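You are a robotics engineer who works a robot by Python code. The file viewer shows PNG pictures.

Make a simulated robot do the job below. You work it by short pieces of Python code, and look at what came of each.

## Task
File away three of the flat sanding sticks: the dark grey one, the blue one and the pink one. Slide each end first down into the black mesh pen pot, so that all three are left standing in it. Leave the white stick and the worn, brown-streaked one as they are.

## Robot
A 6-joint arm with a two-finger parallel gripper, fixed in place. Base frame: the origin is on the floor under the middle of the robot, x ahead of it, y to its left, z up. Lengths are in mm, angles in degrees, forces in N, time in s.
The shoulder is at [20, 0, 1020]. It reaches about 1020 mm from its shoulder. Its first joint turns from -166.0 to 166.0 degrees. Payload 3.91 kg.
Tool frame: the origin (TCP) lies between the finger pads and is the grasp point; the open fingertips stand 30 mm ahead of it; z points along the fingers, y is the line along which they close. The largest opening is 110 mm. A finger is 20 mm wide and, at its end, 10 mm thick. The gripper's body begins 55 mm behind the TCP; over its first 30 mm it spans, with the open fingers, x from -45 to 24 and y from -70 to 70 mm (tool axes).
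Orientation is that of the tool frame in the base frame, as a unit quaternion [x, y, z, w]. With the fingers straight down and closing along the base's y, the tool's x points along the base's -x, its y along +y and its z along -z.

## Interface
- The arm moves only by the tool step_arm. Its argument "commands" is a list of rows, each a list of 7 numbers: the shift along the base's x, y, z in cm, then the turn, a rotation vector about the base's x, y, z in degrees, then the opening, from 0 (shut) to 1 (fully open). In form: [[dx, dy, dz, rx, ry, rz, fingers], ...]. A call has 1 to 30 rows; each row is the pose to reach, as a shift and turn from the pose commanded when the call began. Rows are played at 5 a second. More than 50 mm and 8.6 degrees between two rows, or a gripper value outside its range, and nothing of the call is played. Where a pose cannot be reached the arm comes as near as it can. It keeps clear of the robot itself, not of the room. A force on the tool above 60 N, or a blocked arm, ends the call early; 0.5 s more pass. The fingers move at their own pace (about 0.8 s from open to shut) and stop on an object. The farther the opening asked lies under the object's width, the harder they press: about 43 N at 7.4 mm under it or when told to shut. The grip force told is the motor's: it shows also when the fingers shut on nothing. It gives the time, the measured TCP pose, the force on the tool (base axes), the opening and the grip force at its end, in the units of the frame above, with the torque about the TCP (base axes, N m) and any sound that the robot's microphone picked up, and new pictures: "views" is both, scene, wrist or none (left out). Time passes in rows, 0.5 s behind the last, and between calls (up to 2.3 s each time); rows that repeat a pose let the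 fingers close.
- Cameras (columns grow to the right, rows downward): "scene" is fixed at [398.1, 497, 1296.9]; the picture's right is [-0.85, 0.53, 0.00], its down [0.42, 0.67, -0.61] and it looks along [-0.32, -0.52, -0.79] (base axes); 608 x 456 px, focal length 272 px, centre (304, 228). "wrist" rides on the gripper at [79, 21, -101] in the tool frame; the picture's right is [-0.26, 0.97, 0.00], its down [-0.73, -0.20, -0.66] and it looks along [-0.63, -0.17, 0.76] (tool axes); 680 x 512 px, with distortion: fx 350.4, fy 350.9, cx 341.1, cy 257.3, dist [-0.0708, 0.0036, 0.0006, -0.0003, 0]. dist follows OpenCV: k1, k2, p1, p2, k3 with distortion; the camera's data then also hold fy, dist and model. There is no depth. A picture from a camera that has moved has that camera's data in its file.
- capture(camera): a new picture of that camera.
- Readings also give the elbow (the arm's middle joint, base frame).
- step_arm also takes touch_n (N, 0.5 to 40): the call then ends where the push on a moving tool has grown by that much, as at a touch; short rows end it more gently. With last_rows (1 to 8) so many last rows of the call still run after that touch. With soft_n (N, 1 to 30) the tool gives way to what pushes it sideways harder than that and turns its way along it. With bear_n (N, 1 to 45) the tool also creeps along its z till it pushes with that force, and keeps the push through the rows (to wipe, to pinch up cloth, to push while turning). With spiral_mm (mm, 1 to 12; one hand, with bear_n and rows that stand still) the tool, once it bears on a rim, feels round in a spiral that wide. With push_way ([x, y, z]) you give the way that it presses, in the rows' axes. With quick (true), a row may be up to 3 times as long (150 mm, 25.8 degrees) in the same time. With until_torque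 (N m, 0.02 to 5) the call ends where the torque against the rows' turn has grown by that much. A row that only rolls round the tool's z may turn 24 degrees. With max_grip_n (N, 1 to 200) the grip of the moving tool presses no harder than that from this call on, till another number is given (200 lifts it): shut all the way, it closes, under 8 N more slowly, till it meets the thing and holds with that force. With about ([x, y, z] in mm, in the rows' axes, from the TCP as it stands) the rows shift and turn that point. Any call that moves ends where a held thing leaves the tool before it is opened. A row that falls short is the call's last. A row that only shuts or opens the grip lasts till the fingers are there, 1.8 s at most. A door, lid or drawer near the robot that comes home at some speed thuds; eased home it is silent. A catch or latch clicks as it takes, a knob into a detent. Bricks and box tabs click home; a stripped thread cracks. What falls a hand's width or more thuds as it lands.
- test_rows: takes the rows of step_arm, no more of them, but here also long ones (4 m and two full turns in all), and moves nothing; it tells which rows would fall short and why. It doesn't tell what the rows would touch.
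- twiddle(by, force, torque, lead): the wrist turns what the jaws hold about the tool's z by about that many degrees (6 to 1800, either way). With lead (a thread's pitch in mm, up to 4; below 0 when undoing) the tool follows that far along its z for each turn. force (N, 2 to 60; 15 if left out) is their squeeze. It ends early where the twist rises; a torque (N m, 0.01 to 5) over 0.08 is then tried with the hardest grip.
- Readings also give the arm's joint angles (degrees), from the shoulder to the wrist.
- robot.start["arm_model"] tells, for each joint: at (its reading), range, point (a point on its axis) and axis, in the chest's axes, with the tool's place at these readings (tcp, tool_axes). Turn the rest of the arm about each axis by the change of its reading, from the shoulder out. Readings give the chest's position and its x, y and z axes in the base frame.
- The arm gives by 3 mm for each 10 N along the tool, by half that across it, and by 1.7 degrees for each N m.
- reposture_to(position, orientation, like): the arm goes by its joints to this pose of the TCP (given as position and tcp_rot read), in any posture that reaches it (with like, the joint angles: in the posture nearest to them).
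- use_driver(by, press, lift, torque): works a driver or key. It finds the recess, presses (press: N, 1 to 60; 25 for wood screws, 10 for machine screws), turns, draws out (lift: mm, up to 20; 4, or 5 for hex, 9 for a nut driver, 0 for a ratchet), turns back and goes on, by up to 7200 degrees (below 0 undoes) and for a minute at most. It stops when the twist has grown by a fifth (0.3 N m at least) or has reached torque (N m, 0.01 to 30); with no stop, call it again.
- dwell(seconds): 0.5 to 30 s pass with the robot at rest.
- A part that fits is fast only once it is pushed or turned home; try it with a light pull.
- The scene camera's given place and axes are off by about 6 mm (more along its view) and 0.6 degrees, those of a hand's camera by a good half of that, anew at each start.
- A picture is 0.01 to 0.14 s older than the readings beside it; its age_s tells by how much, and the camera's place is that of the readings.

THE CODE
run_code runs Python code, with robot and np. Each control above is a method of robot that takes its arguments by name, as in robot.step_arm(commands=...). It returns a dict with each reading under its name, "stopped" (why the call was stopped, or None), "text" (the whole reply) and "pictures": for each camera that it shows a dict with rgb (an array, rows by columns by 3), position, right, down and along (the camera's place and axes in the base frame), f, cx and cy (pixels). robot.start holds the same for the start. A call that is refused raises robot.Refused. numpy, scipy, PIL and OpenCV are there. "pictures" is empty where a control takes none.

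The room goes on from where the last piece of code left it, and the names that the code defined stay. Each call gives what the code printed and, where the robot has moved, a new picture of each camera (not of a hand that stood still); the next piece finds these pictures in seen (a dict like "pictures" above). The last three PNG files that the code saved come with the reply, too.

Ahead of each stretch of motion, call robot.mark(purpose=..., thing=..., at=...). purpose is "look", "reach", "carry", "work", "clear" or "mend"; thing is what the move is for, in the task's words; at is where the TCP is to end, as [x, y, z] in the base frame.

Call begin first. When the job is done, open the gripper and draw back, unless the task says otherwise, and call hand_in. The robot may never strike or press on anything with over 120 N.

Request:
begin()

```text
The code runs in /workdir/runs/start0.
time_s: 0.0
position: [190.1, 393.3, 1024.5]
tcp_rot: [0.0, 1.0, 0.0, 0.001]
ft_force: [-0.3, 0.3, -0.4]
wrist_torque: [-0.02, 0.02, -0.02]
opening: 109.9
gripper_force: 0.0
joint angles: [-66.5, 15.5, 0.0, 100.8, -0.1, 63.7, 66.6]
elbow: [52.5, 74.9, 1433.1]
chest position: [0.1, -1.0, 1020.1]
chest axes: [[1.0, 0.0, 0.0], [0.0, 1.0, 0.0], [0.0, 0.0, 1.0]]
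at 0 s; pictures: scene, wrist
```

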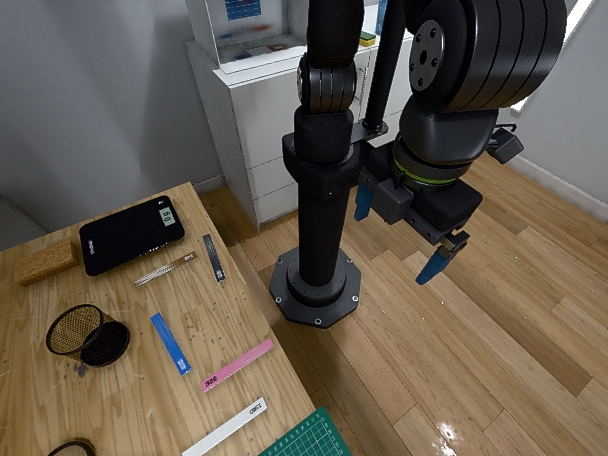

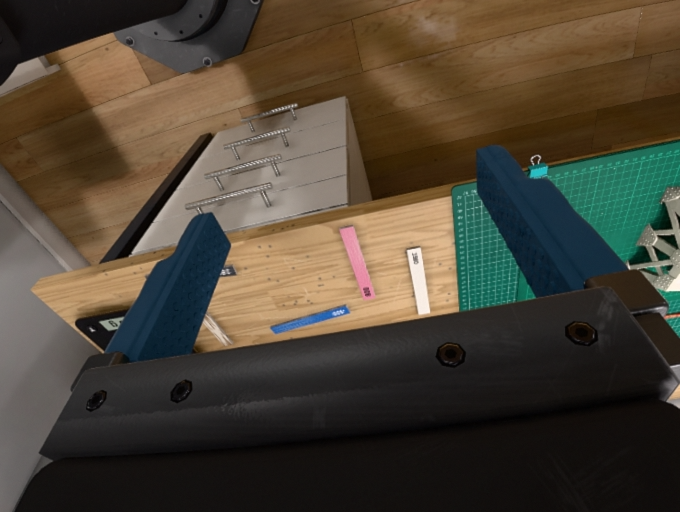

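```python
import numpy as np, cv2
from PIL import Image
s=robot.start
print({k:(v if k not in('pictures',) else None) for k,v in s.items()})
for k,p in s['pictures'].items():
    print(k,{a:(b if a!='rgb' else b.shape) for a,b in p.items()})
sc=s['pictures']['scene']; wr=s['pictures']['wrist']
Image.fromarray(sc['rgb'][170:456,0:360]).resize((1440,1144),Image.BICUBIC).save('a.png')
Image.fromarray(wr['rgb'][150:380,20:500]).resize((1440,690),Image.BICUBIC).save('b.png')
```

```text
{'stopped': None, 'text': 'time_s: 0.0\nposition: [190.1, 393.3, 1024.5]\ntcp_rot: [0.0, 1.0, 0.0, 0.001]\nft_force: [-0.3, 0.3, -0.4]\nwrist_torque: [-0.02, 0.02, -0.02]\nopening: 109.9\ngripper_force: 0.0\njoint angles: [-66.5, 15.5, 0.0, 100.8, -0.1, 63.7, 66.6]\nelbow: [52.5, 74.9, 1433.1]\nchest position: [0.1, -1.0, 1020.1]\nchest axes: [[1.0, 0.0, 0.0], [0.0, 1.0, 0.0], [0.0, 0.0, 1.0]]', 'time_s': 0.0, 'position': [190.1, 393.3, 1024.5], 'tcp_rot': [0.0, 1.0, 0.0, 0.001], 'ft_force': [-0.3, 0.3, -0.4], 'wrist_torque': [-0.02, 0.02, -0.02], 'opening': 109.9, 'gripper_force': 0.0, 'joint angles': [-66.5, 15.5, 0.0, 100.8, -0.1, 63.7, 66.6], 'elbow': [52.5, 74.9, 1433.1], 'chest position': [0.1, -1.0, 1020.1], 'chest axes': [[1.0, 0.0, 0.0], [0.0, 1.0, 0.0], [0.0, 0.0, 1.0]], 'pictures': None, 'arm_model': {'at': [-66.53, 15.47, 0.0, 100.76, -0.06, 63.71, 66.57], 'range': [[-164.0, 164.0], [-84.0, 118.0], [0.0, 0.0], [2.0, 152.0], [-164.0, 164.0], [-115.0, 115.0], [-172.0, 172.0]], 'point': [[20.0, 0.0, -170.0], [20.0, 0.0, 0.0], [33.4, 30.8, 121.4], [53.1, 76.2, 412.8], [93.5, 169.4, 329.3], [190.7, 393.2, 209.1], [190.8, 393.2, 139.1]], 'axis': [[0.0, 0.0, -1.0], [-0.9173, 0.3982, 0.0], [0.0, 0.0, 0.0], [-0.9173, 0.3982, 0.0], [0.3572, 0.8228, -0.442], [-0.9175, 0.3978, -0.0009], [0.0012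, 0.0006, -1.0]], 'slides': [False, False, False, False, False, False, False], 'tcp': [190.9, 393.3, 4.1], 'tool_axes': [[-1.0, 0.0001, -0.0012], [0.0001, 1.0, 0.0006], [0.0012, 0.0006, -1.0]]}}
scene {'position': array([ 398.1,  497. , 1296.9]), 'right': array([-0.8474,  0.5309,  0.    ]), 'down': array([ 0.4201,  0.6705, -0.6115]), 'along': array([-0.3247, -0.5182, -0.7913]), 'f': 272.5, 'cx': 304.0, 'cy': 228.0, 'age_s': 0.113, 'rgb': (456, 608, 3)}
wrist {'position': array([ 113. ,  415.2, 1124.4]), 'right': array([0.2574, 0.9663, 0.0024]), 'down': array([ 0.7283, -0.1956,  0.6568]), 'along': array([ 0.6351, -0.1673, -0.7542]), 'f': 350.4, 'cx': 341.1, 'cy': 257.3, 'fy': 350.9, 'dist': array([-0.0708,  0.0036,  0.0006, -0.0003,  0.    ]), 'model': 'radial', 'age_s': 0.096, 'rgb': (512, 680, 3)}
at 0 s; pictures: a.png, b.png
```

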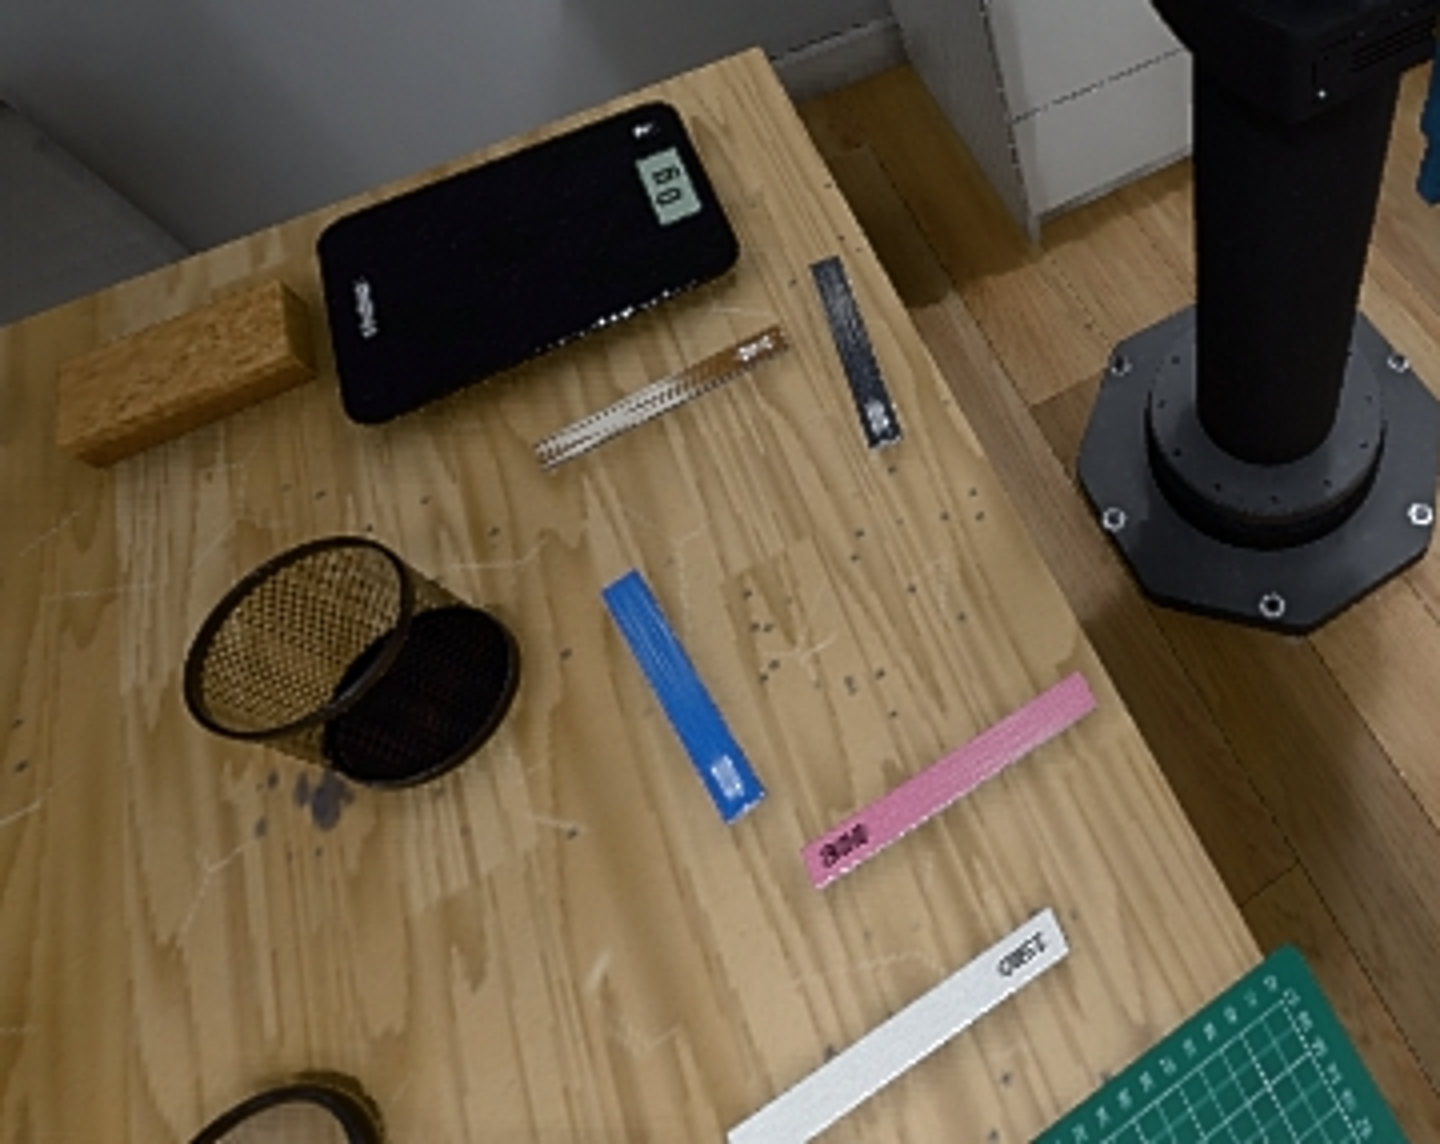

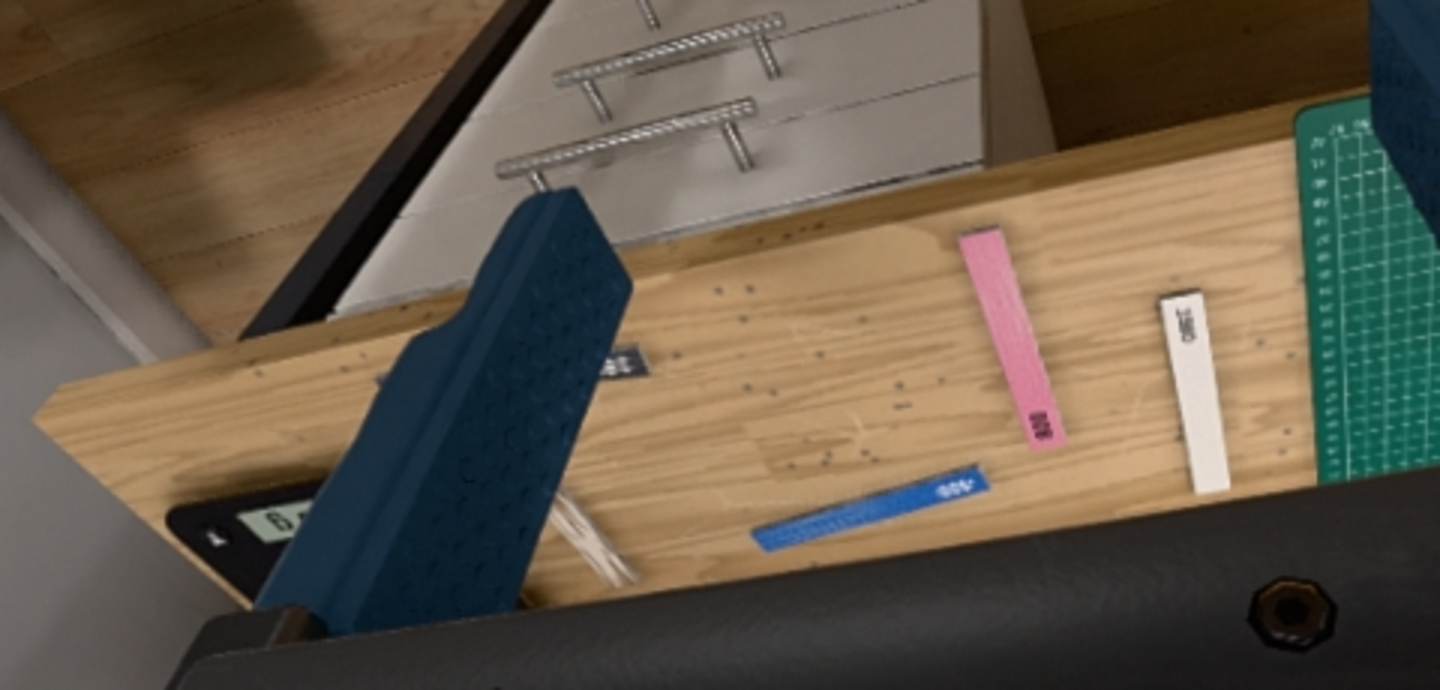

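```python
def ray(p,u,v):
    if 'dist' in p:
        K=np.array([[p['f'],0,p['cx']],[0,p.get('fy',p['f']),p['cy']],[0,0,1]])
        x,y=cv2.undistortPoints(np.array([[[u,v]]],float),K,np.array(p['dist'],float))[0,0]
    else:
        x,y=(u-p['cx'])/p['f'],(v-p['cy'])/p['f']
    d=x*np.array(p['right'])+y*np.array(p['down'])+np.array(p['along'])
    return np.array(p['position'],float),d/np.linalg.norm(d)
def proj(p,P):
    P=np.atleast_2d(P)-np.array(p['position'])
    c=np.stack([P@p['right'],P@p['down'],P@p['along']],1)
    K=np.array([[p['f'],0,p['cx']],[0,p.get('fy',p['f']),p['cy']],[0,0,1]])
    return cv2.projectPoints(c,np.zeros(3),np.zeros(3),K,np.array(p.get('dist',np.zeros(5)),float))[0][:,0]
def onz(p,u,v,z):
    o,d=ray(p,u,v); return o+d*(z-o[2])/d[2]
def tri(rs):
    A=np.zeros((3,3));b=np.zeros(3)
    for o,d in rs:
        M=np.eye(3)-np.outer(d,d);A+=M;b+=M@o
    P=np.linalg.solve(A,b)
    return P,[np.linalg.norm(np.cross(P-o,d)) for o,d in rs]
S=lambda X,Y:((X+.5)/4-.5,(Y+.5)/4-.5+170)
W=lambda X,Y:((X+.5)/3-.5+20,(Y+.5)/3-.5+150)
pairs={'p1':((1081,672),(959,235)),'p2':((1097,706),(1000,229)),'p3':((818,888),(1067,444)),'p4':((801,851),(1032,451)),
'b1':((603,591),(766,552)),'b2':((636,570),(752,533)),'b3':((765,795),(978,466)),'b4':((730,821),(990,488)),
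'g3':((901,438),(640,348)),'g4':((871,447),(649,375)),'w1':((1050,908),(1161,298)),'w2':((1070,948),(1201,292)),'corner':((760,47),(35,420))}
np.set_printoptions(precision=1,suppress=True)
for k,(a,b) in pairs.items():
    P,e=tri([ray(sc,*S(*a)),ray(wr,*W(*b))]);print(k,P,np.round(e,1))
```

```text
p1 [371.8 339.9 761.4] [5.3 5.3]
p2 [372.6 357.7 762.5] [5.4 5.4]
p3 [505.8 360.4 768.3] [4.8 4.8]
p4 [507.8 342.5 766.8] [4.3 4.3]
b1 [553.8 179.9 764.7] [3.1 3.1]
b2 [537.8 177.4 763.1] [3.6 3.6]
b3 [514.6 312.4 764.4] [4.5 4.5]
b4 [530.1 315.1 767. ] [4.3 4.3]
g3 [398.4 176.4 757.9] [4. 4.]
g4 [414.1 174.  759.9] [3.9 3.9]
w1 [426.6 418.5 764.5] [5.7 5.7]
w2 [425.7 435.9 767. ] [5.9 5.9]
corner [ 366.1 -184.1  747.7] [2.1 2.1]
at 0 s; pictures: none, as the robot has not moved
```

```python
from scipy.spatial.transform import Rotation as Rot
def crop(p,x0,y0,x1,y1,k,name,gain=1.0):
    im=p['rgb'][y0:y1,x0:x1].astype(float)/255
    im=(np.clip(im,0,1)**(1/gain)*255).astype(np.uint8)
    Image.fromarray(im).resize(((x1-x0)*k,(y1-y0)*k),Image.BICUBIC).save(name)
crop(sc,330,90,540,300,6,'a.png',1.8)
crop(wr,440,130,680,330,6,'b.png',1.8)
crop(sc,30,290,150,390,12,'c.png',1.6)
```

```text
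at 0 s; pictures: a.png, b.png, c.png
```

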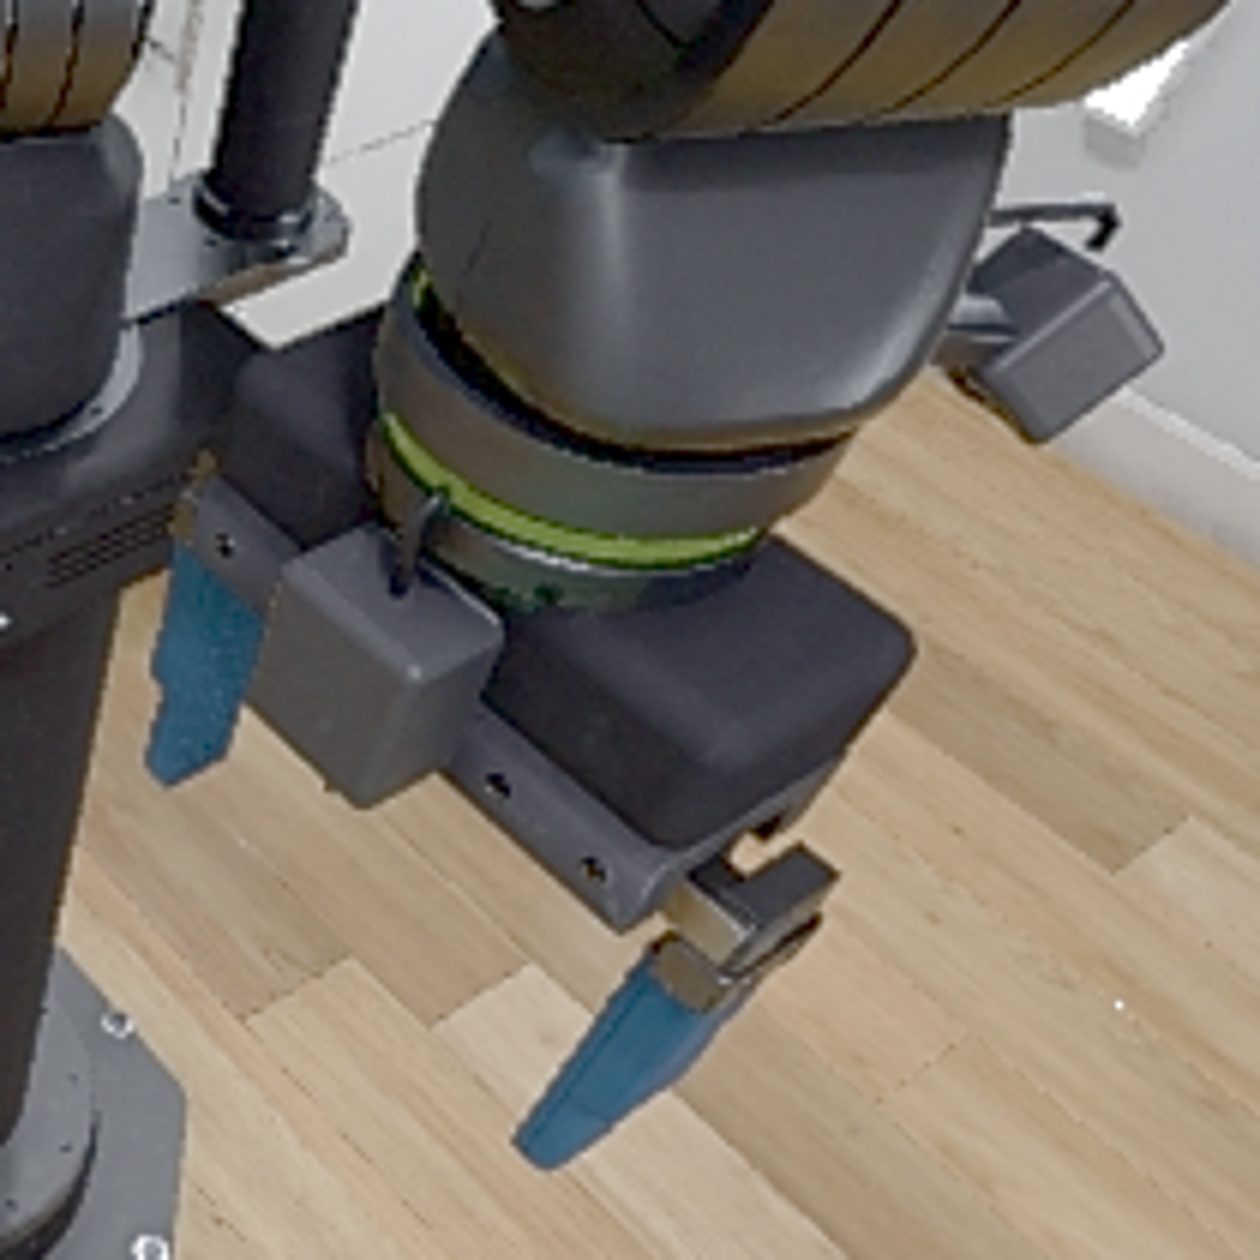

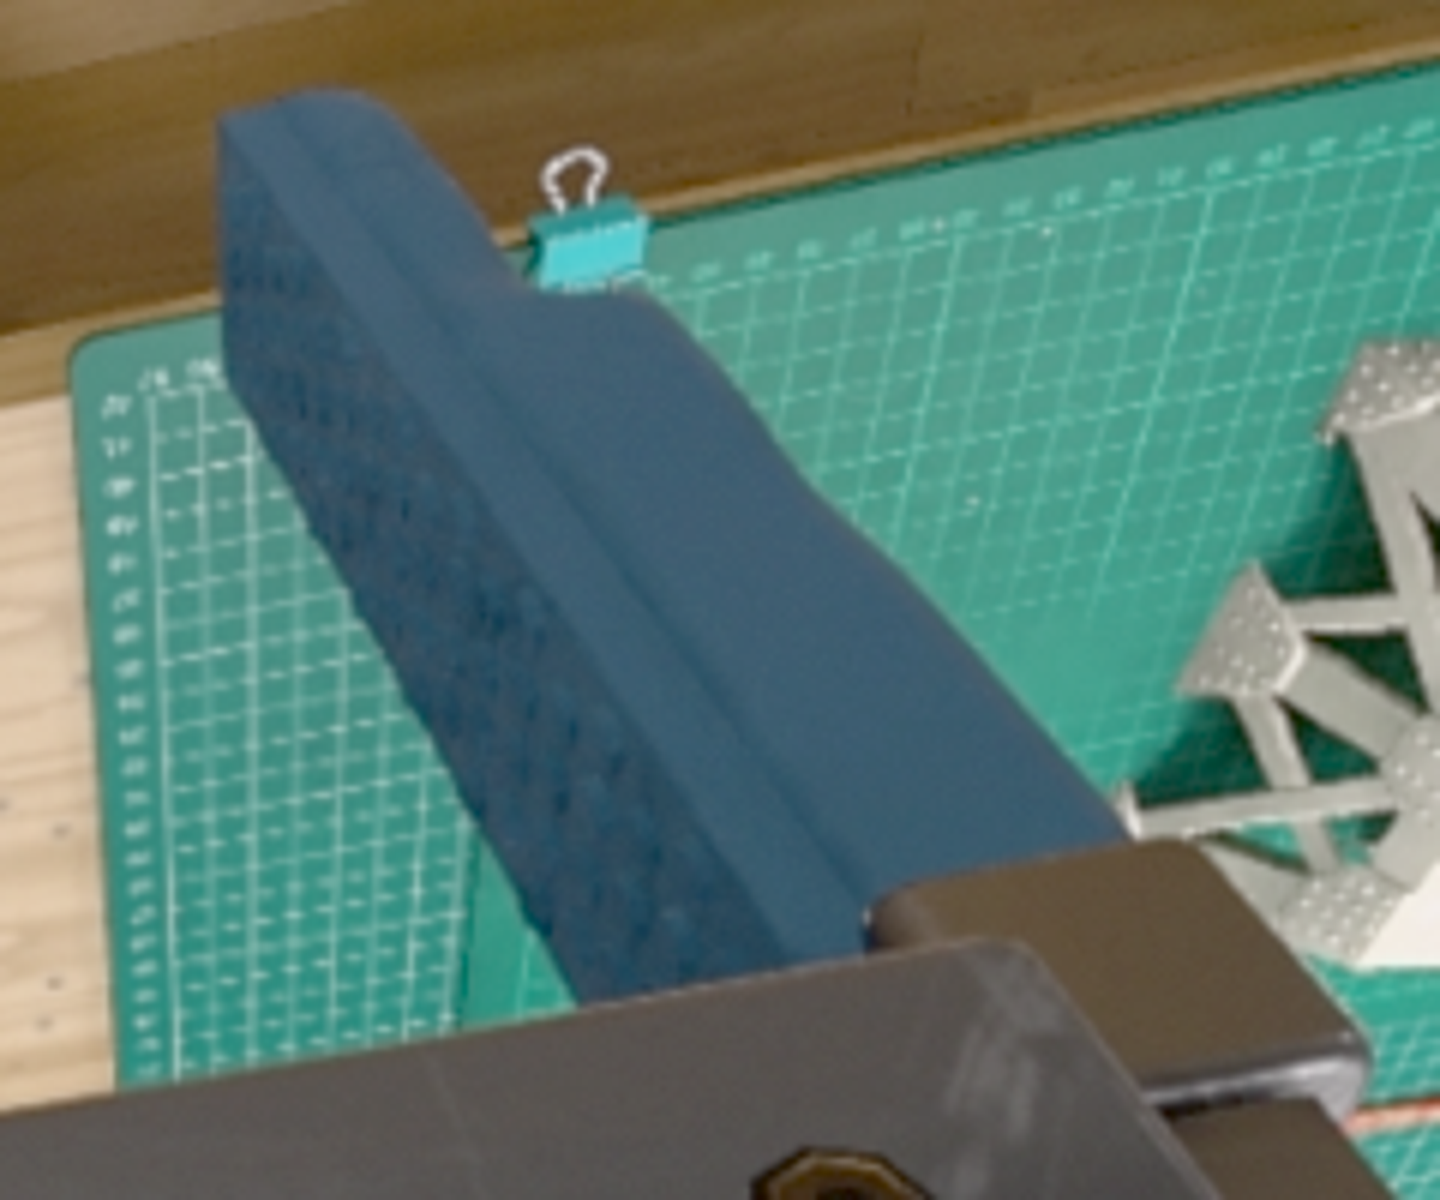

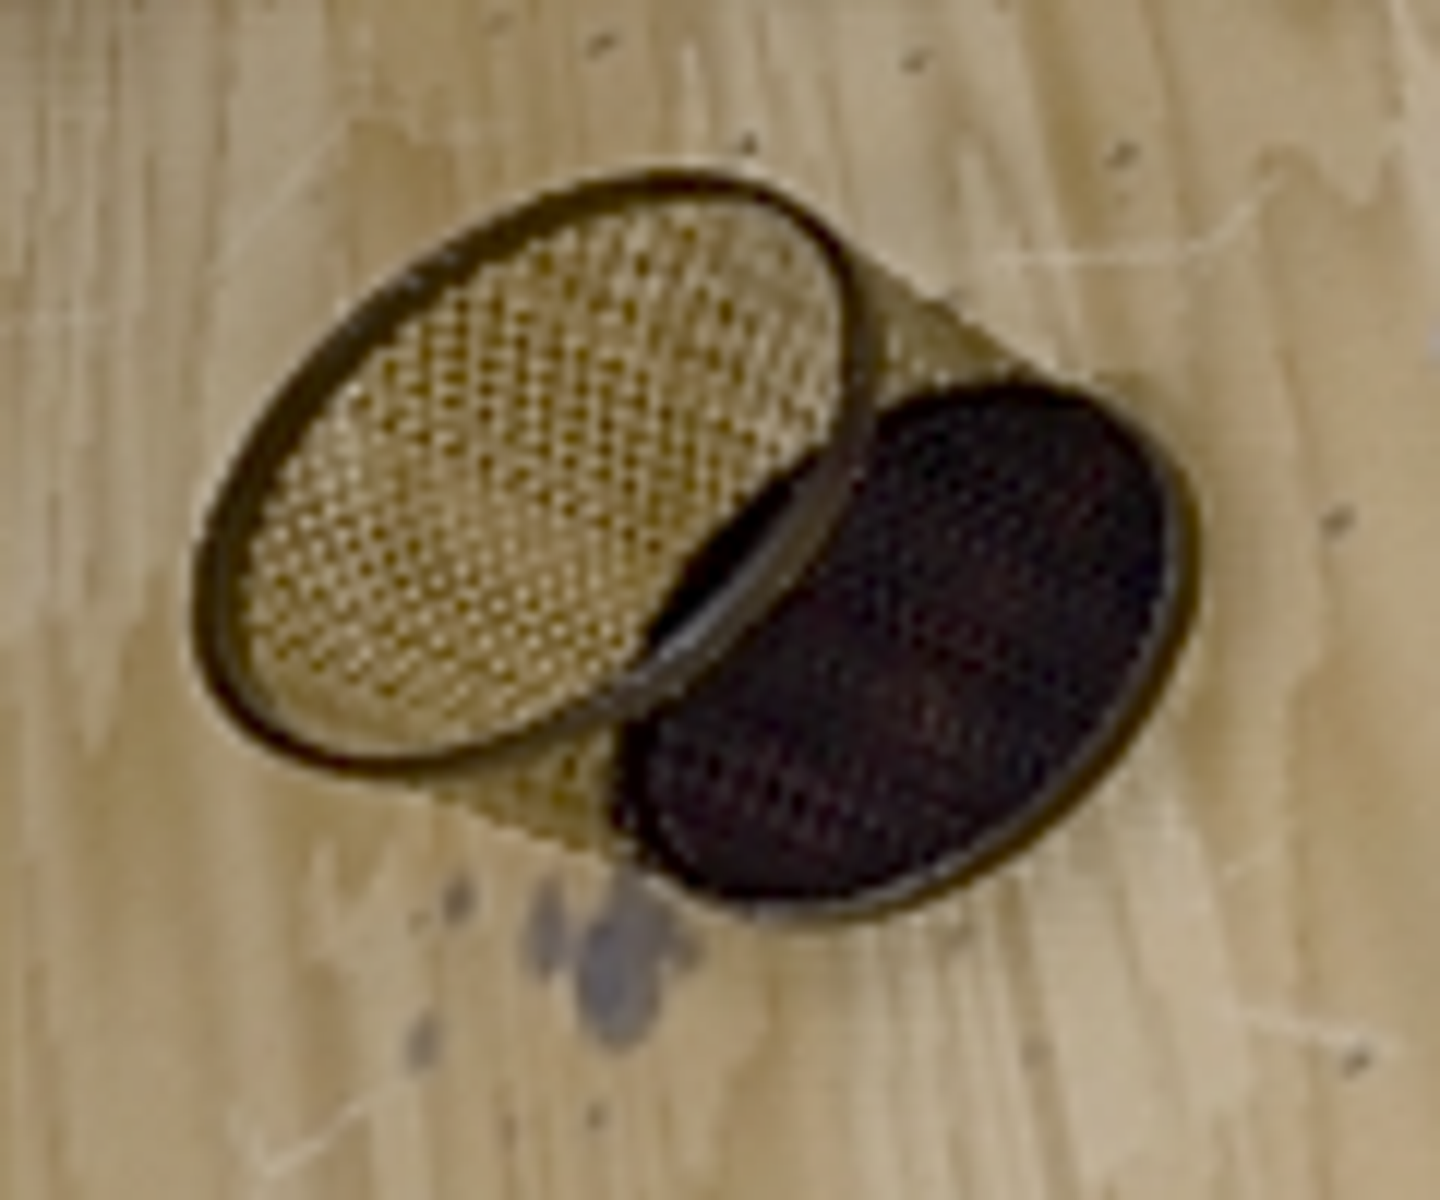

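```python
from scipy.optimize import least_squares
def U(x0,y0,k): return lambda X,Y:((X+.5)/k-.5+x0,(Y+.5)/k-.5+y0)
C=U(30,290,12)
top=[(680,175),(560,195),(420,272),(300,385),(215,520),(200,630),(260,730),(380,765),(520,732),(640,665),(760,550),(835,420),(848,300),(790,210)]
bot=[(1195,560),(1170,670),(1090,780),(980,870),(850,920),(720,905),(1150,430)]
def circ(P):
    A=np.c_[2*P[:,:2],np.ones(len(P))];b=(P[:,:2]**2).sum(1);x=np.linalg.lstsq(A,b,rcond=None)[0]
    r=np.sqrt(x[2]+x[0]**2+x[1]**2);return x[:2],round(r,1),round(np.std(np.linalg.norm(P[:,:2]-x[:2],axis=1)),2)
for z in (750,760):
    print('bot',z,circ(np.array([onz(sc,*C(*q),z) for q in bot])))
for z in (830,840,850,860):
    print('top',z,circ(np.array([onz(sc,*C(*q),z) for q in top])))
sticks={'grey':[(811,263),(837,256),(901,438),(871,447)],'blue':[(603,591),(636,570),(765,795),(730,821)],'pink':[(1081,672),(1097,706),(818,888),(801,851)],'worn':[(534,445),(546,472),(790,348),(779,324)]}
for z in (755,765):
  for k,v in sticks.items(): print(z,k,[onz(sc,*S(*q),z)[:2] for q in v])
print('scale',[onz(sc,*S(*q),775)[:2] for q in [(360,425),(740,265),(675,100),(316,240)]])
R0=Rot.from_quat(s['tcp_rot']).as_matrix();P0=np.array(s['position'])
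B=U(440,130,6)
print('obs',B(219,119),B(224,375),'pred',proj(wr,[P0+R0@[10,55,30],P0+R0@[-10,55,30]]))
print('obs',W(577,188),W(633,285),'pred',proj(wr,[P0+R0@[10,-55,30],P0+R0@[-10,-55,30]]))
A=U(330,90,6)
print('scene obs',A(165,786),A(224,757),'pred',proj(sc,[P0+R0@[-10,-55,30],P0+R0@[10,-55,30]]))
print('scene obs',A(513,1142),A(545,1170),'pred',proj(sc,[P0+R0@[-10,55,30],P0+R0@[-10,65,30]]))
print('cam in tool',R0.T@(wr['position']-P0),[np.round(R0.T@wr[k],4).tolist() for k in('right','down','along')])
```

```text
bot 750 (array([641.3, 174.2]), np.float64(40.5), np.float64(0.23))
bot 760 (array([636.9, 180.1]), np.float64(39.8), np.float64(0.23))
top 830 (array([648.3, 164.9]), np.float64(40.5), np.float64(0.37))
top 840 (array([643., 172.]), np.float64(39.6), np.float64(0.36))
top 850 (array([637.6, 179.1]), np.float64(38.7), np.float64(0.35))
top 860 (array([632.3, 186.2]), np.float64(37.9), np.float64(0.34))
755 grey [array([399.9,  28.8]), array([384.5,  32.1]), array([398.2, 170.1]), array([414.1, 166.5])]
755 blue [array([557. , 170.5]), array([540.2, 168.3]), array([517.4, 304.4]), array([533.8, 306.4])]
755 pink [array([372.2, 332.5]), array([373. , 350.2]), array([509.5, 351.9]), array([511. , 334.5])]
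755 worn [array([569.7,  67.6]), array([567.5,  87.8]), array([430.9,  81.5]), array([431. ,  61.9])]
765 grey [array([399.9,  37.4]), array([384.7,  40.7]), array([398.2, 176.1]), array([413.8, 172.6])]
765 blue [array([554.1, 176.5]), array([537.6, 174.4]), array([515.2, 308. ]), array([531.3, 309.9])]
765 pink [array([372.7, 335.5]), array([373.5, 352.9]), array([507.4, 354.6]), array([508.9, 337.5])]
765 worn [array([566.6,  75.5]), array([564.4,  95.4]), array([430.3,  89.2]), array([430.4,  69.9])]
scale [array([639.5,  21.9]), array([435.9,  25.1]), array([ 431.3, -132.8]), array([ 646.7, -128.9])]
obs (476.0833333333333, 149.41666666666666) (476.9166666666667, 192.08333333333334) pred [[465.9 147.8]
 [467.8 191. ]]
obs (212.0, 212.33333333333334) (230.66666666666666, 244.66666666666669) pred [[211.7 209. ]
 [231.8 243.1]]
scene obs (357.0833333333333, 220.58333333333334) (366.9166666666667, 215.75) pred [[363.  224.7]
 [373.8 218.9]]
scene obs (415.0833333333333, 279.91666666666663) (420.4166666666667, 284.58333333333337) pred [[421.6 285.3]
 [427.9 291.8]]
cam in tool [  76.9   21.9 -100.1] [[-0.2574, 0.9663, -0.0019], [-0.7296, -0.1956, -0.6553], [-0.6336, -0.1673, 0.7555]]
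at 0 s; pictures: none, as the robot has not moved
```

```python
am=s['arm_model'];JI=[0,1,3,4,5,6]
q0=np.array(am['at'])[JI];PT=np.array(am['point'])[JI]+[0,0,1020];AX=np.array(am['axis'])[JI];RG=np.array(am['range'])[JI]
def fk(q):
    p=np.array(am['tcp'])+[0,0,1020.];R=np.array(am['tool_axes']).T
    for i in range(5,-1,-1):
        Q=Rot.from_rotvec(AX[i]/np.linalg.norm(AX[i])*np.radians(q[i]-q0[i])).as_matrix()
        p=PT[i]+Q@(p-PT[i]);R=Q@R
    return p,R
def ik(p,R,q):
    f=lambda q:(lambda a:np.r_[a[0]-p,200*Rot.from_matrix(a[1]@R.T).as_rotvec()])(fk(q))
    r=least_squares(f,q);return r.x,np.abs(r.fun).max()
def ev(psi): return np.array([np.cos(np.radians(psi)),np.sin(np.radians(psi)),0.])
Z=np.array([0,0,1.])
def ori(psi,tau):
    e=ev(psi);t=np.radians(tau);z=np.sin(t)*e-np.cos(t)*Z;x=np.cos(t)*e+np.sin(t)*Z
    return np.c_[x,np.cross(z,x),z]
CORN=np.array([-10,0,30.])
def tcp_for(corner,psi,tau): return np.array(corner,float)-ori(psi,tau)@CORN
pot=np.array([639,177,760.])
way=[(P0+R0@CORN,180,0),([405,158,890],264,30),([405,158,760],264,30),([405,158,830],264,30),(pot-40*ev(295)+Z*235,295,-50),(pot-40*ev(295)+Z*125,295,-50),(pot-10*ev(295)+Z*185,295,-50),
([526,295,850],280,30),([526,295,760],280,30),([526,295,830],280,30),(pot-40*ev(230)+Z*235,230,-50),(pot-40*ev(230)+Z*125,230,-50),(pot-10*ev(230)+Z*185,230,-50),
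([495,345,850],181,30),([495,345,760],181,30),([495,345,830],181,30),(pot-40*ev(155)+Z*235,155,-50),(pot-40*ev(155)+Z*125,155,-50)]
q=q0.copy()
for a,b in zip(way[:-1],way[1:]):
    m5=999;mx=0
    for t in np.linspace(0,1,13)[1:]:
        c=np.array(a[0])*(1-t)+np.array(b[0])*t;ps=a[1]*(1-t)+b[1]*t;ta=a[2]*(1-t)+b[2]*t
        qn,e=ik(tcp_for(c,ps,ta),ori(ps,ta),q);mx=max(mx,np.abs(qn-q).max());q=qn;m5=min(m5,abs(q[4]))
    print(np.array(b[0]),b[1:],q,round(e,2),'min j5',round(m5),'max step',round(mx,1))
```

```text
[405 158 890] (264, 30) [-33.9  32.7  99.6 -24.1  69.8 -37.2] 0.0 min j5 64 max step 12.5
[405 158 760] (264, 30) [-33.9  47.9 100.2 -27.7  55.6 -29.5] 0.0 min j5 56 max step 1.4
[405 158 830] (264, 30) [-33.9  39.3 100.6 -25.5  62.8 -33.7] 0.0 min j5 56 max step 0.7
[622.1 213.3 995. ] (295, -50) [  -3.7   52.5   56.9   45.6   92.8 -118.3] 0.0 min j5 53 max step 10.7
[622.1 213.3 885. ] (295, -50) [  -3.7   60.4   59.4   45.7   85.5 -125.8] 0.0 min j5 85 max step 0.7
[634.8 186.1 945. ] (295, -50) [  -1.4   57.3   55.7   44.6   91.8 -122.4] 0.0 min j5 86 max step 0.5
[526 295 850] (280, 30) [-39.5  52.1  71.  -26.8  74.6 -49.1] 0.0 min j5 61 max step 8.7
[526 295 760] (280, 30) [-39.5  60.3  70.8 -28.1  67.4 -45.2] 0.0 min j5 67 max step 0.7
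[526 295 830] (280, 30) [-39.5  53.8  71.2 -27.1  72.9 -48.2] 0.0 min j5 68 max step 0.6
[664.7 207.6 995. ] (230, -50) [ -7.   34.3  89.2  66.5  34.7 -93. ] 0.0 min j5 35 max step 13.2
[664.7 207.6 885. ] (230, -50) [  -7.    44.9   91.6   85.9   31.6 -116.1] 0.0 min j5 32 max step 2.0
[645.4 184.7 945. ] (230, -50) [  -4.7   36.6   94.6   76.8   34.  -107.2] 0.0 min j5 32 max step 0.8
[495 345 850] (181, 30) [-30.7  57.6  60.   14.3  89.1  26.1] 0.0 min j5 25 max step 25.5
[495 345 760] (181, 30) [-30.7  65.3  59.8  14.5  81.8  24.2] 0.0 min j5 82 max step 0.7
[495 345 830] (181, 30) [-30.7  59.2  60.2  14.4  87.3  25.6] 0.0 min j5 82 max step 0.5
[675.3 160.1 995. ] (155, -50) [-26.2  35.7  86.8 -64.6  41.4  96.2] 0.0 min j5 40 max step 11.1
[675.3 160.1 885. ] (155, -50) [-26.2  46.   89.2 -79.4  37.4 115.3] 0.0 min j5 37 max step 1.6
at 0 s; pictures: none, as the robot has not moved
```

```python
from math import comb
cmd={'p':P0.copy(),'R':R0.copy(),'w':np.r_[P0+R0@CORN,180,0,110.]}
log=[];pics=[('start',wr,s)]
def bez(ctrl):
    ctrl=np.array(ctrl,float);n=len(ctrl)-1
    return lambda t:sum(comb(n,i)*t**i*(1-t)**(n-i)*ctrl[i] for i in range(n+1))
def sample(fs,mm=38,deg=7.5,ramp=2.5):
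    if callable(fs): fs=[fs]
    Wd=np.array([f(t) for f in fs for t in np.linspace(0,1,200)])
    Ps=np.array([tcp_for(w[:3],w[3],w[4]) for w in Wd]);Rs=Rot.from_matrix([ori(w[3],w[4]) for w in Wd])
    d=np.maximum(np.linalg.norm(np.diff(Ps,axis=0),axis=1)/mm,np.degrees((Rs[1:]*Rs[:-1].inv()).magnitude())/deg)+1e-9
    L=np.r_[0,np.cumsum(d)]
    for n in range(1,200):
        i=np.arange(n);v=np.minimum(1,np.minimum(i+1,n-i)/(ramp+.5))
        if v.sum()>=L[-1]:break
    at=np.cumsum(v)/v.sum()*L[-1]
    return np.stack([np.interp(at,L,Wd[:,k]) for k in range(6)],1)
def rows_of(Ws):
    return [[*((tcp_for(w[:3],w[3],w[4])-cmd['p'])/10).tolist(),*np.degrees(Rot.from_matrix(ori(w[3],w[4])@cmd['R'].T).as_rotvec()).tolist(),float(np.clip(w[5]/110,0,1))] for w in Ws]
def state(r):
    R=Rot.from_quat(r['tcp_rot']).as_matrix();return np.array(r['position']),R
def play(Ws,name=None,**kw):
    r=robot.step_arm(commands=rows_of(Ws),**kw);log.append(r)
    w=np.array(Ws[-1],float);p,R=state(r)
    if r['stopped']:
        w[:3]=p+R@CORN;cmd.update(p=p,R=R,w=w)
    else: cmd.update(p=tcp_for(w[:3],w[3],w[4]),R=ori(w[3],w[4]),w=w)
    print('stopped',r['stopped'],'| rows',len(Ws),'t',r['time_s'],'corner',p+R@CORN,'err',p-cmd['p'],np.degrees(Rot.from_matrix(R@cmd['R'].T).as_rotvec()),'F',r['ft_force'],'open',r['opening'],r['gripper_force'],'q',r['joint angles'])
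    extra=[l for l in r['text'].split('\n') if l.split(':')[0] not in s]
    if extra: print(extra)
    return r
def snap(name):
    r=robot.capture(camera='wrist');pics.append((name,r['pictures']['wrist'],log[-1]));return r['pictures']['wrist']
goal=np.array([405,160,880,264,30,42.])
Ws=sample(bez([cmd['w'],[380,195,950,250,22,50],goal]))
print(robot.test_rows(commands=rows_of(Ws))['text'])
robot.mark(purpose='reach',thing='dark grey sanding stick',at=tcp_for([405,158,758],264,30).round(0).tolist())
r=play(Ws)
```

```text
every row is in reach
stopped None | rows 14 t 3.3 corner [404.6 159.4 881.1] err [-0.3 -0.6  1.1] [ 0.1  0.3 -0.1] F [0.7, -0.3, 0.5] open 43.8 0.0 q [-33.9, 33.8, 0.0, 99.6, -24.1, 68.9, -36.9]
["joints allow a turn about the tool's z of: [210.0, -130.0]"]
at 3 s; pictures: scene, wrist
```

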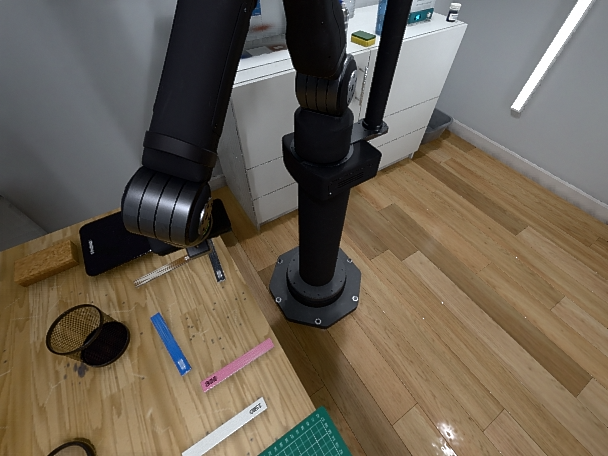

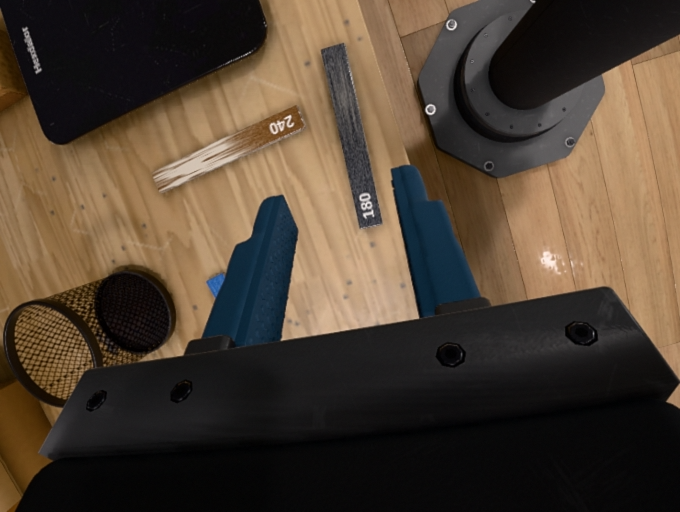

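```python
w1=snap('above grey')
print({a:b for a,b in w1.items() if a!='rgb'})
crop(w1,140,30,440,310,5,'a.png',1.2)
crop(w1,0,240,240,420,6,'b.png',1.5)
crop(w1,410,0,620,190,6,'c.png',1.3)
```

```text
{'position': array([ 383.6,  150.2, 1036.5]), 'right': array([-0.9,  0.3, -0.1]), 'down': array([0.3, 0.9, 0.2]), 'along': array([ 0.2,  0.2, -1. ]), 'f': 350.4, 'cx': 341.1, 'cy': 257.3, 'fy': 350.9, 'dist': array([-0.1,  0. ,  0. , -0. ,  0. ]), 'model': 'radial', 'age_s': 0.121}
at 3 s; pictures: a.png, b.png, c.png
```

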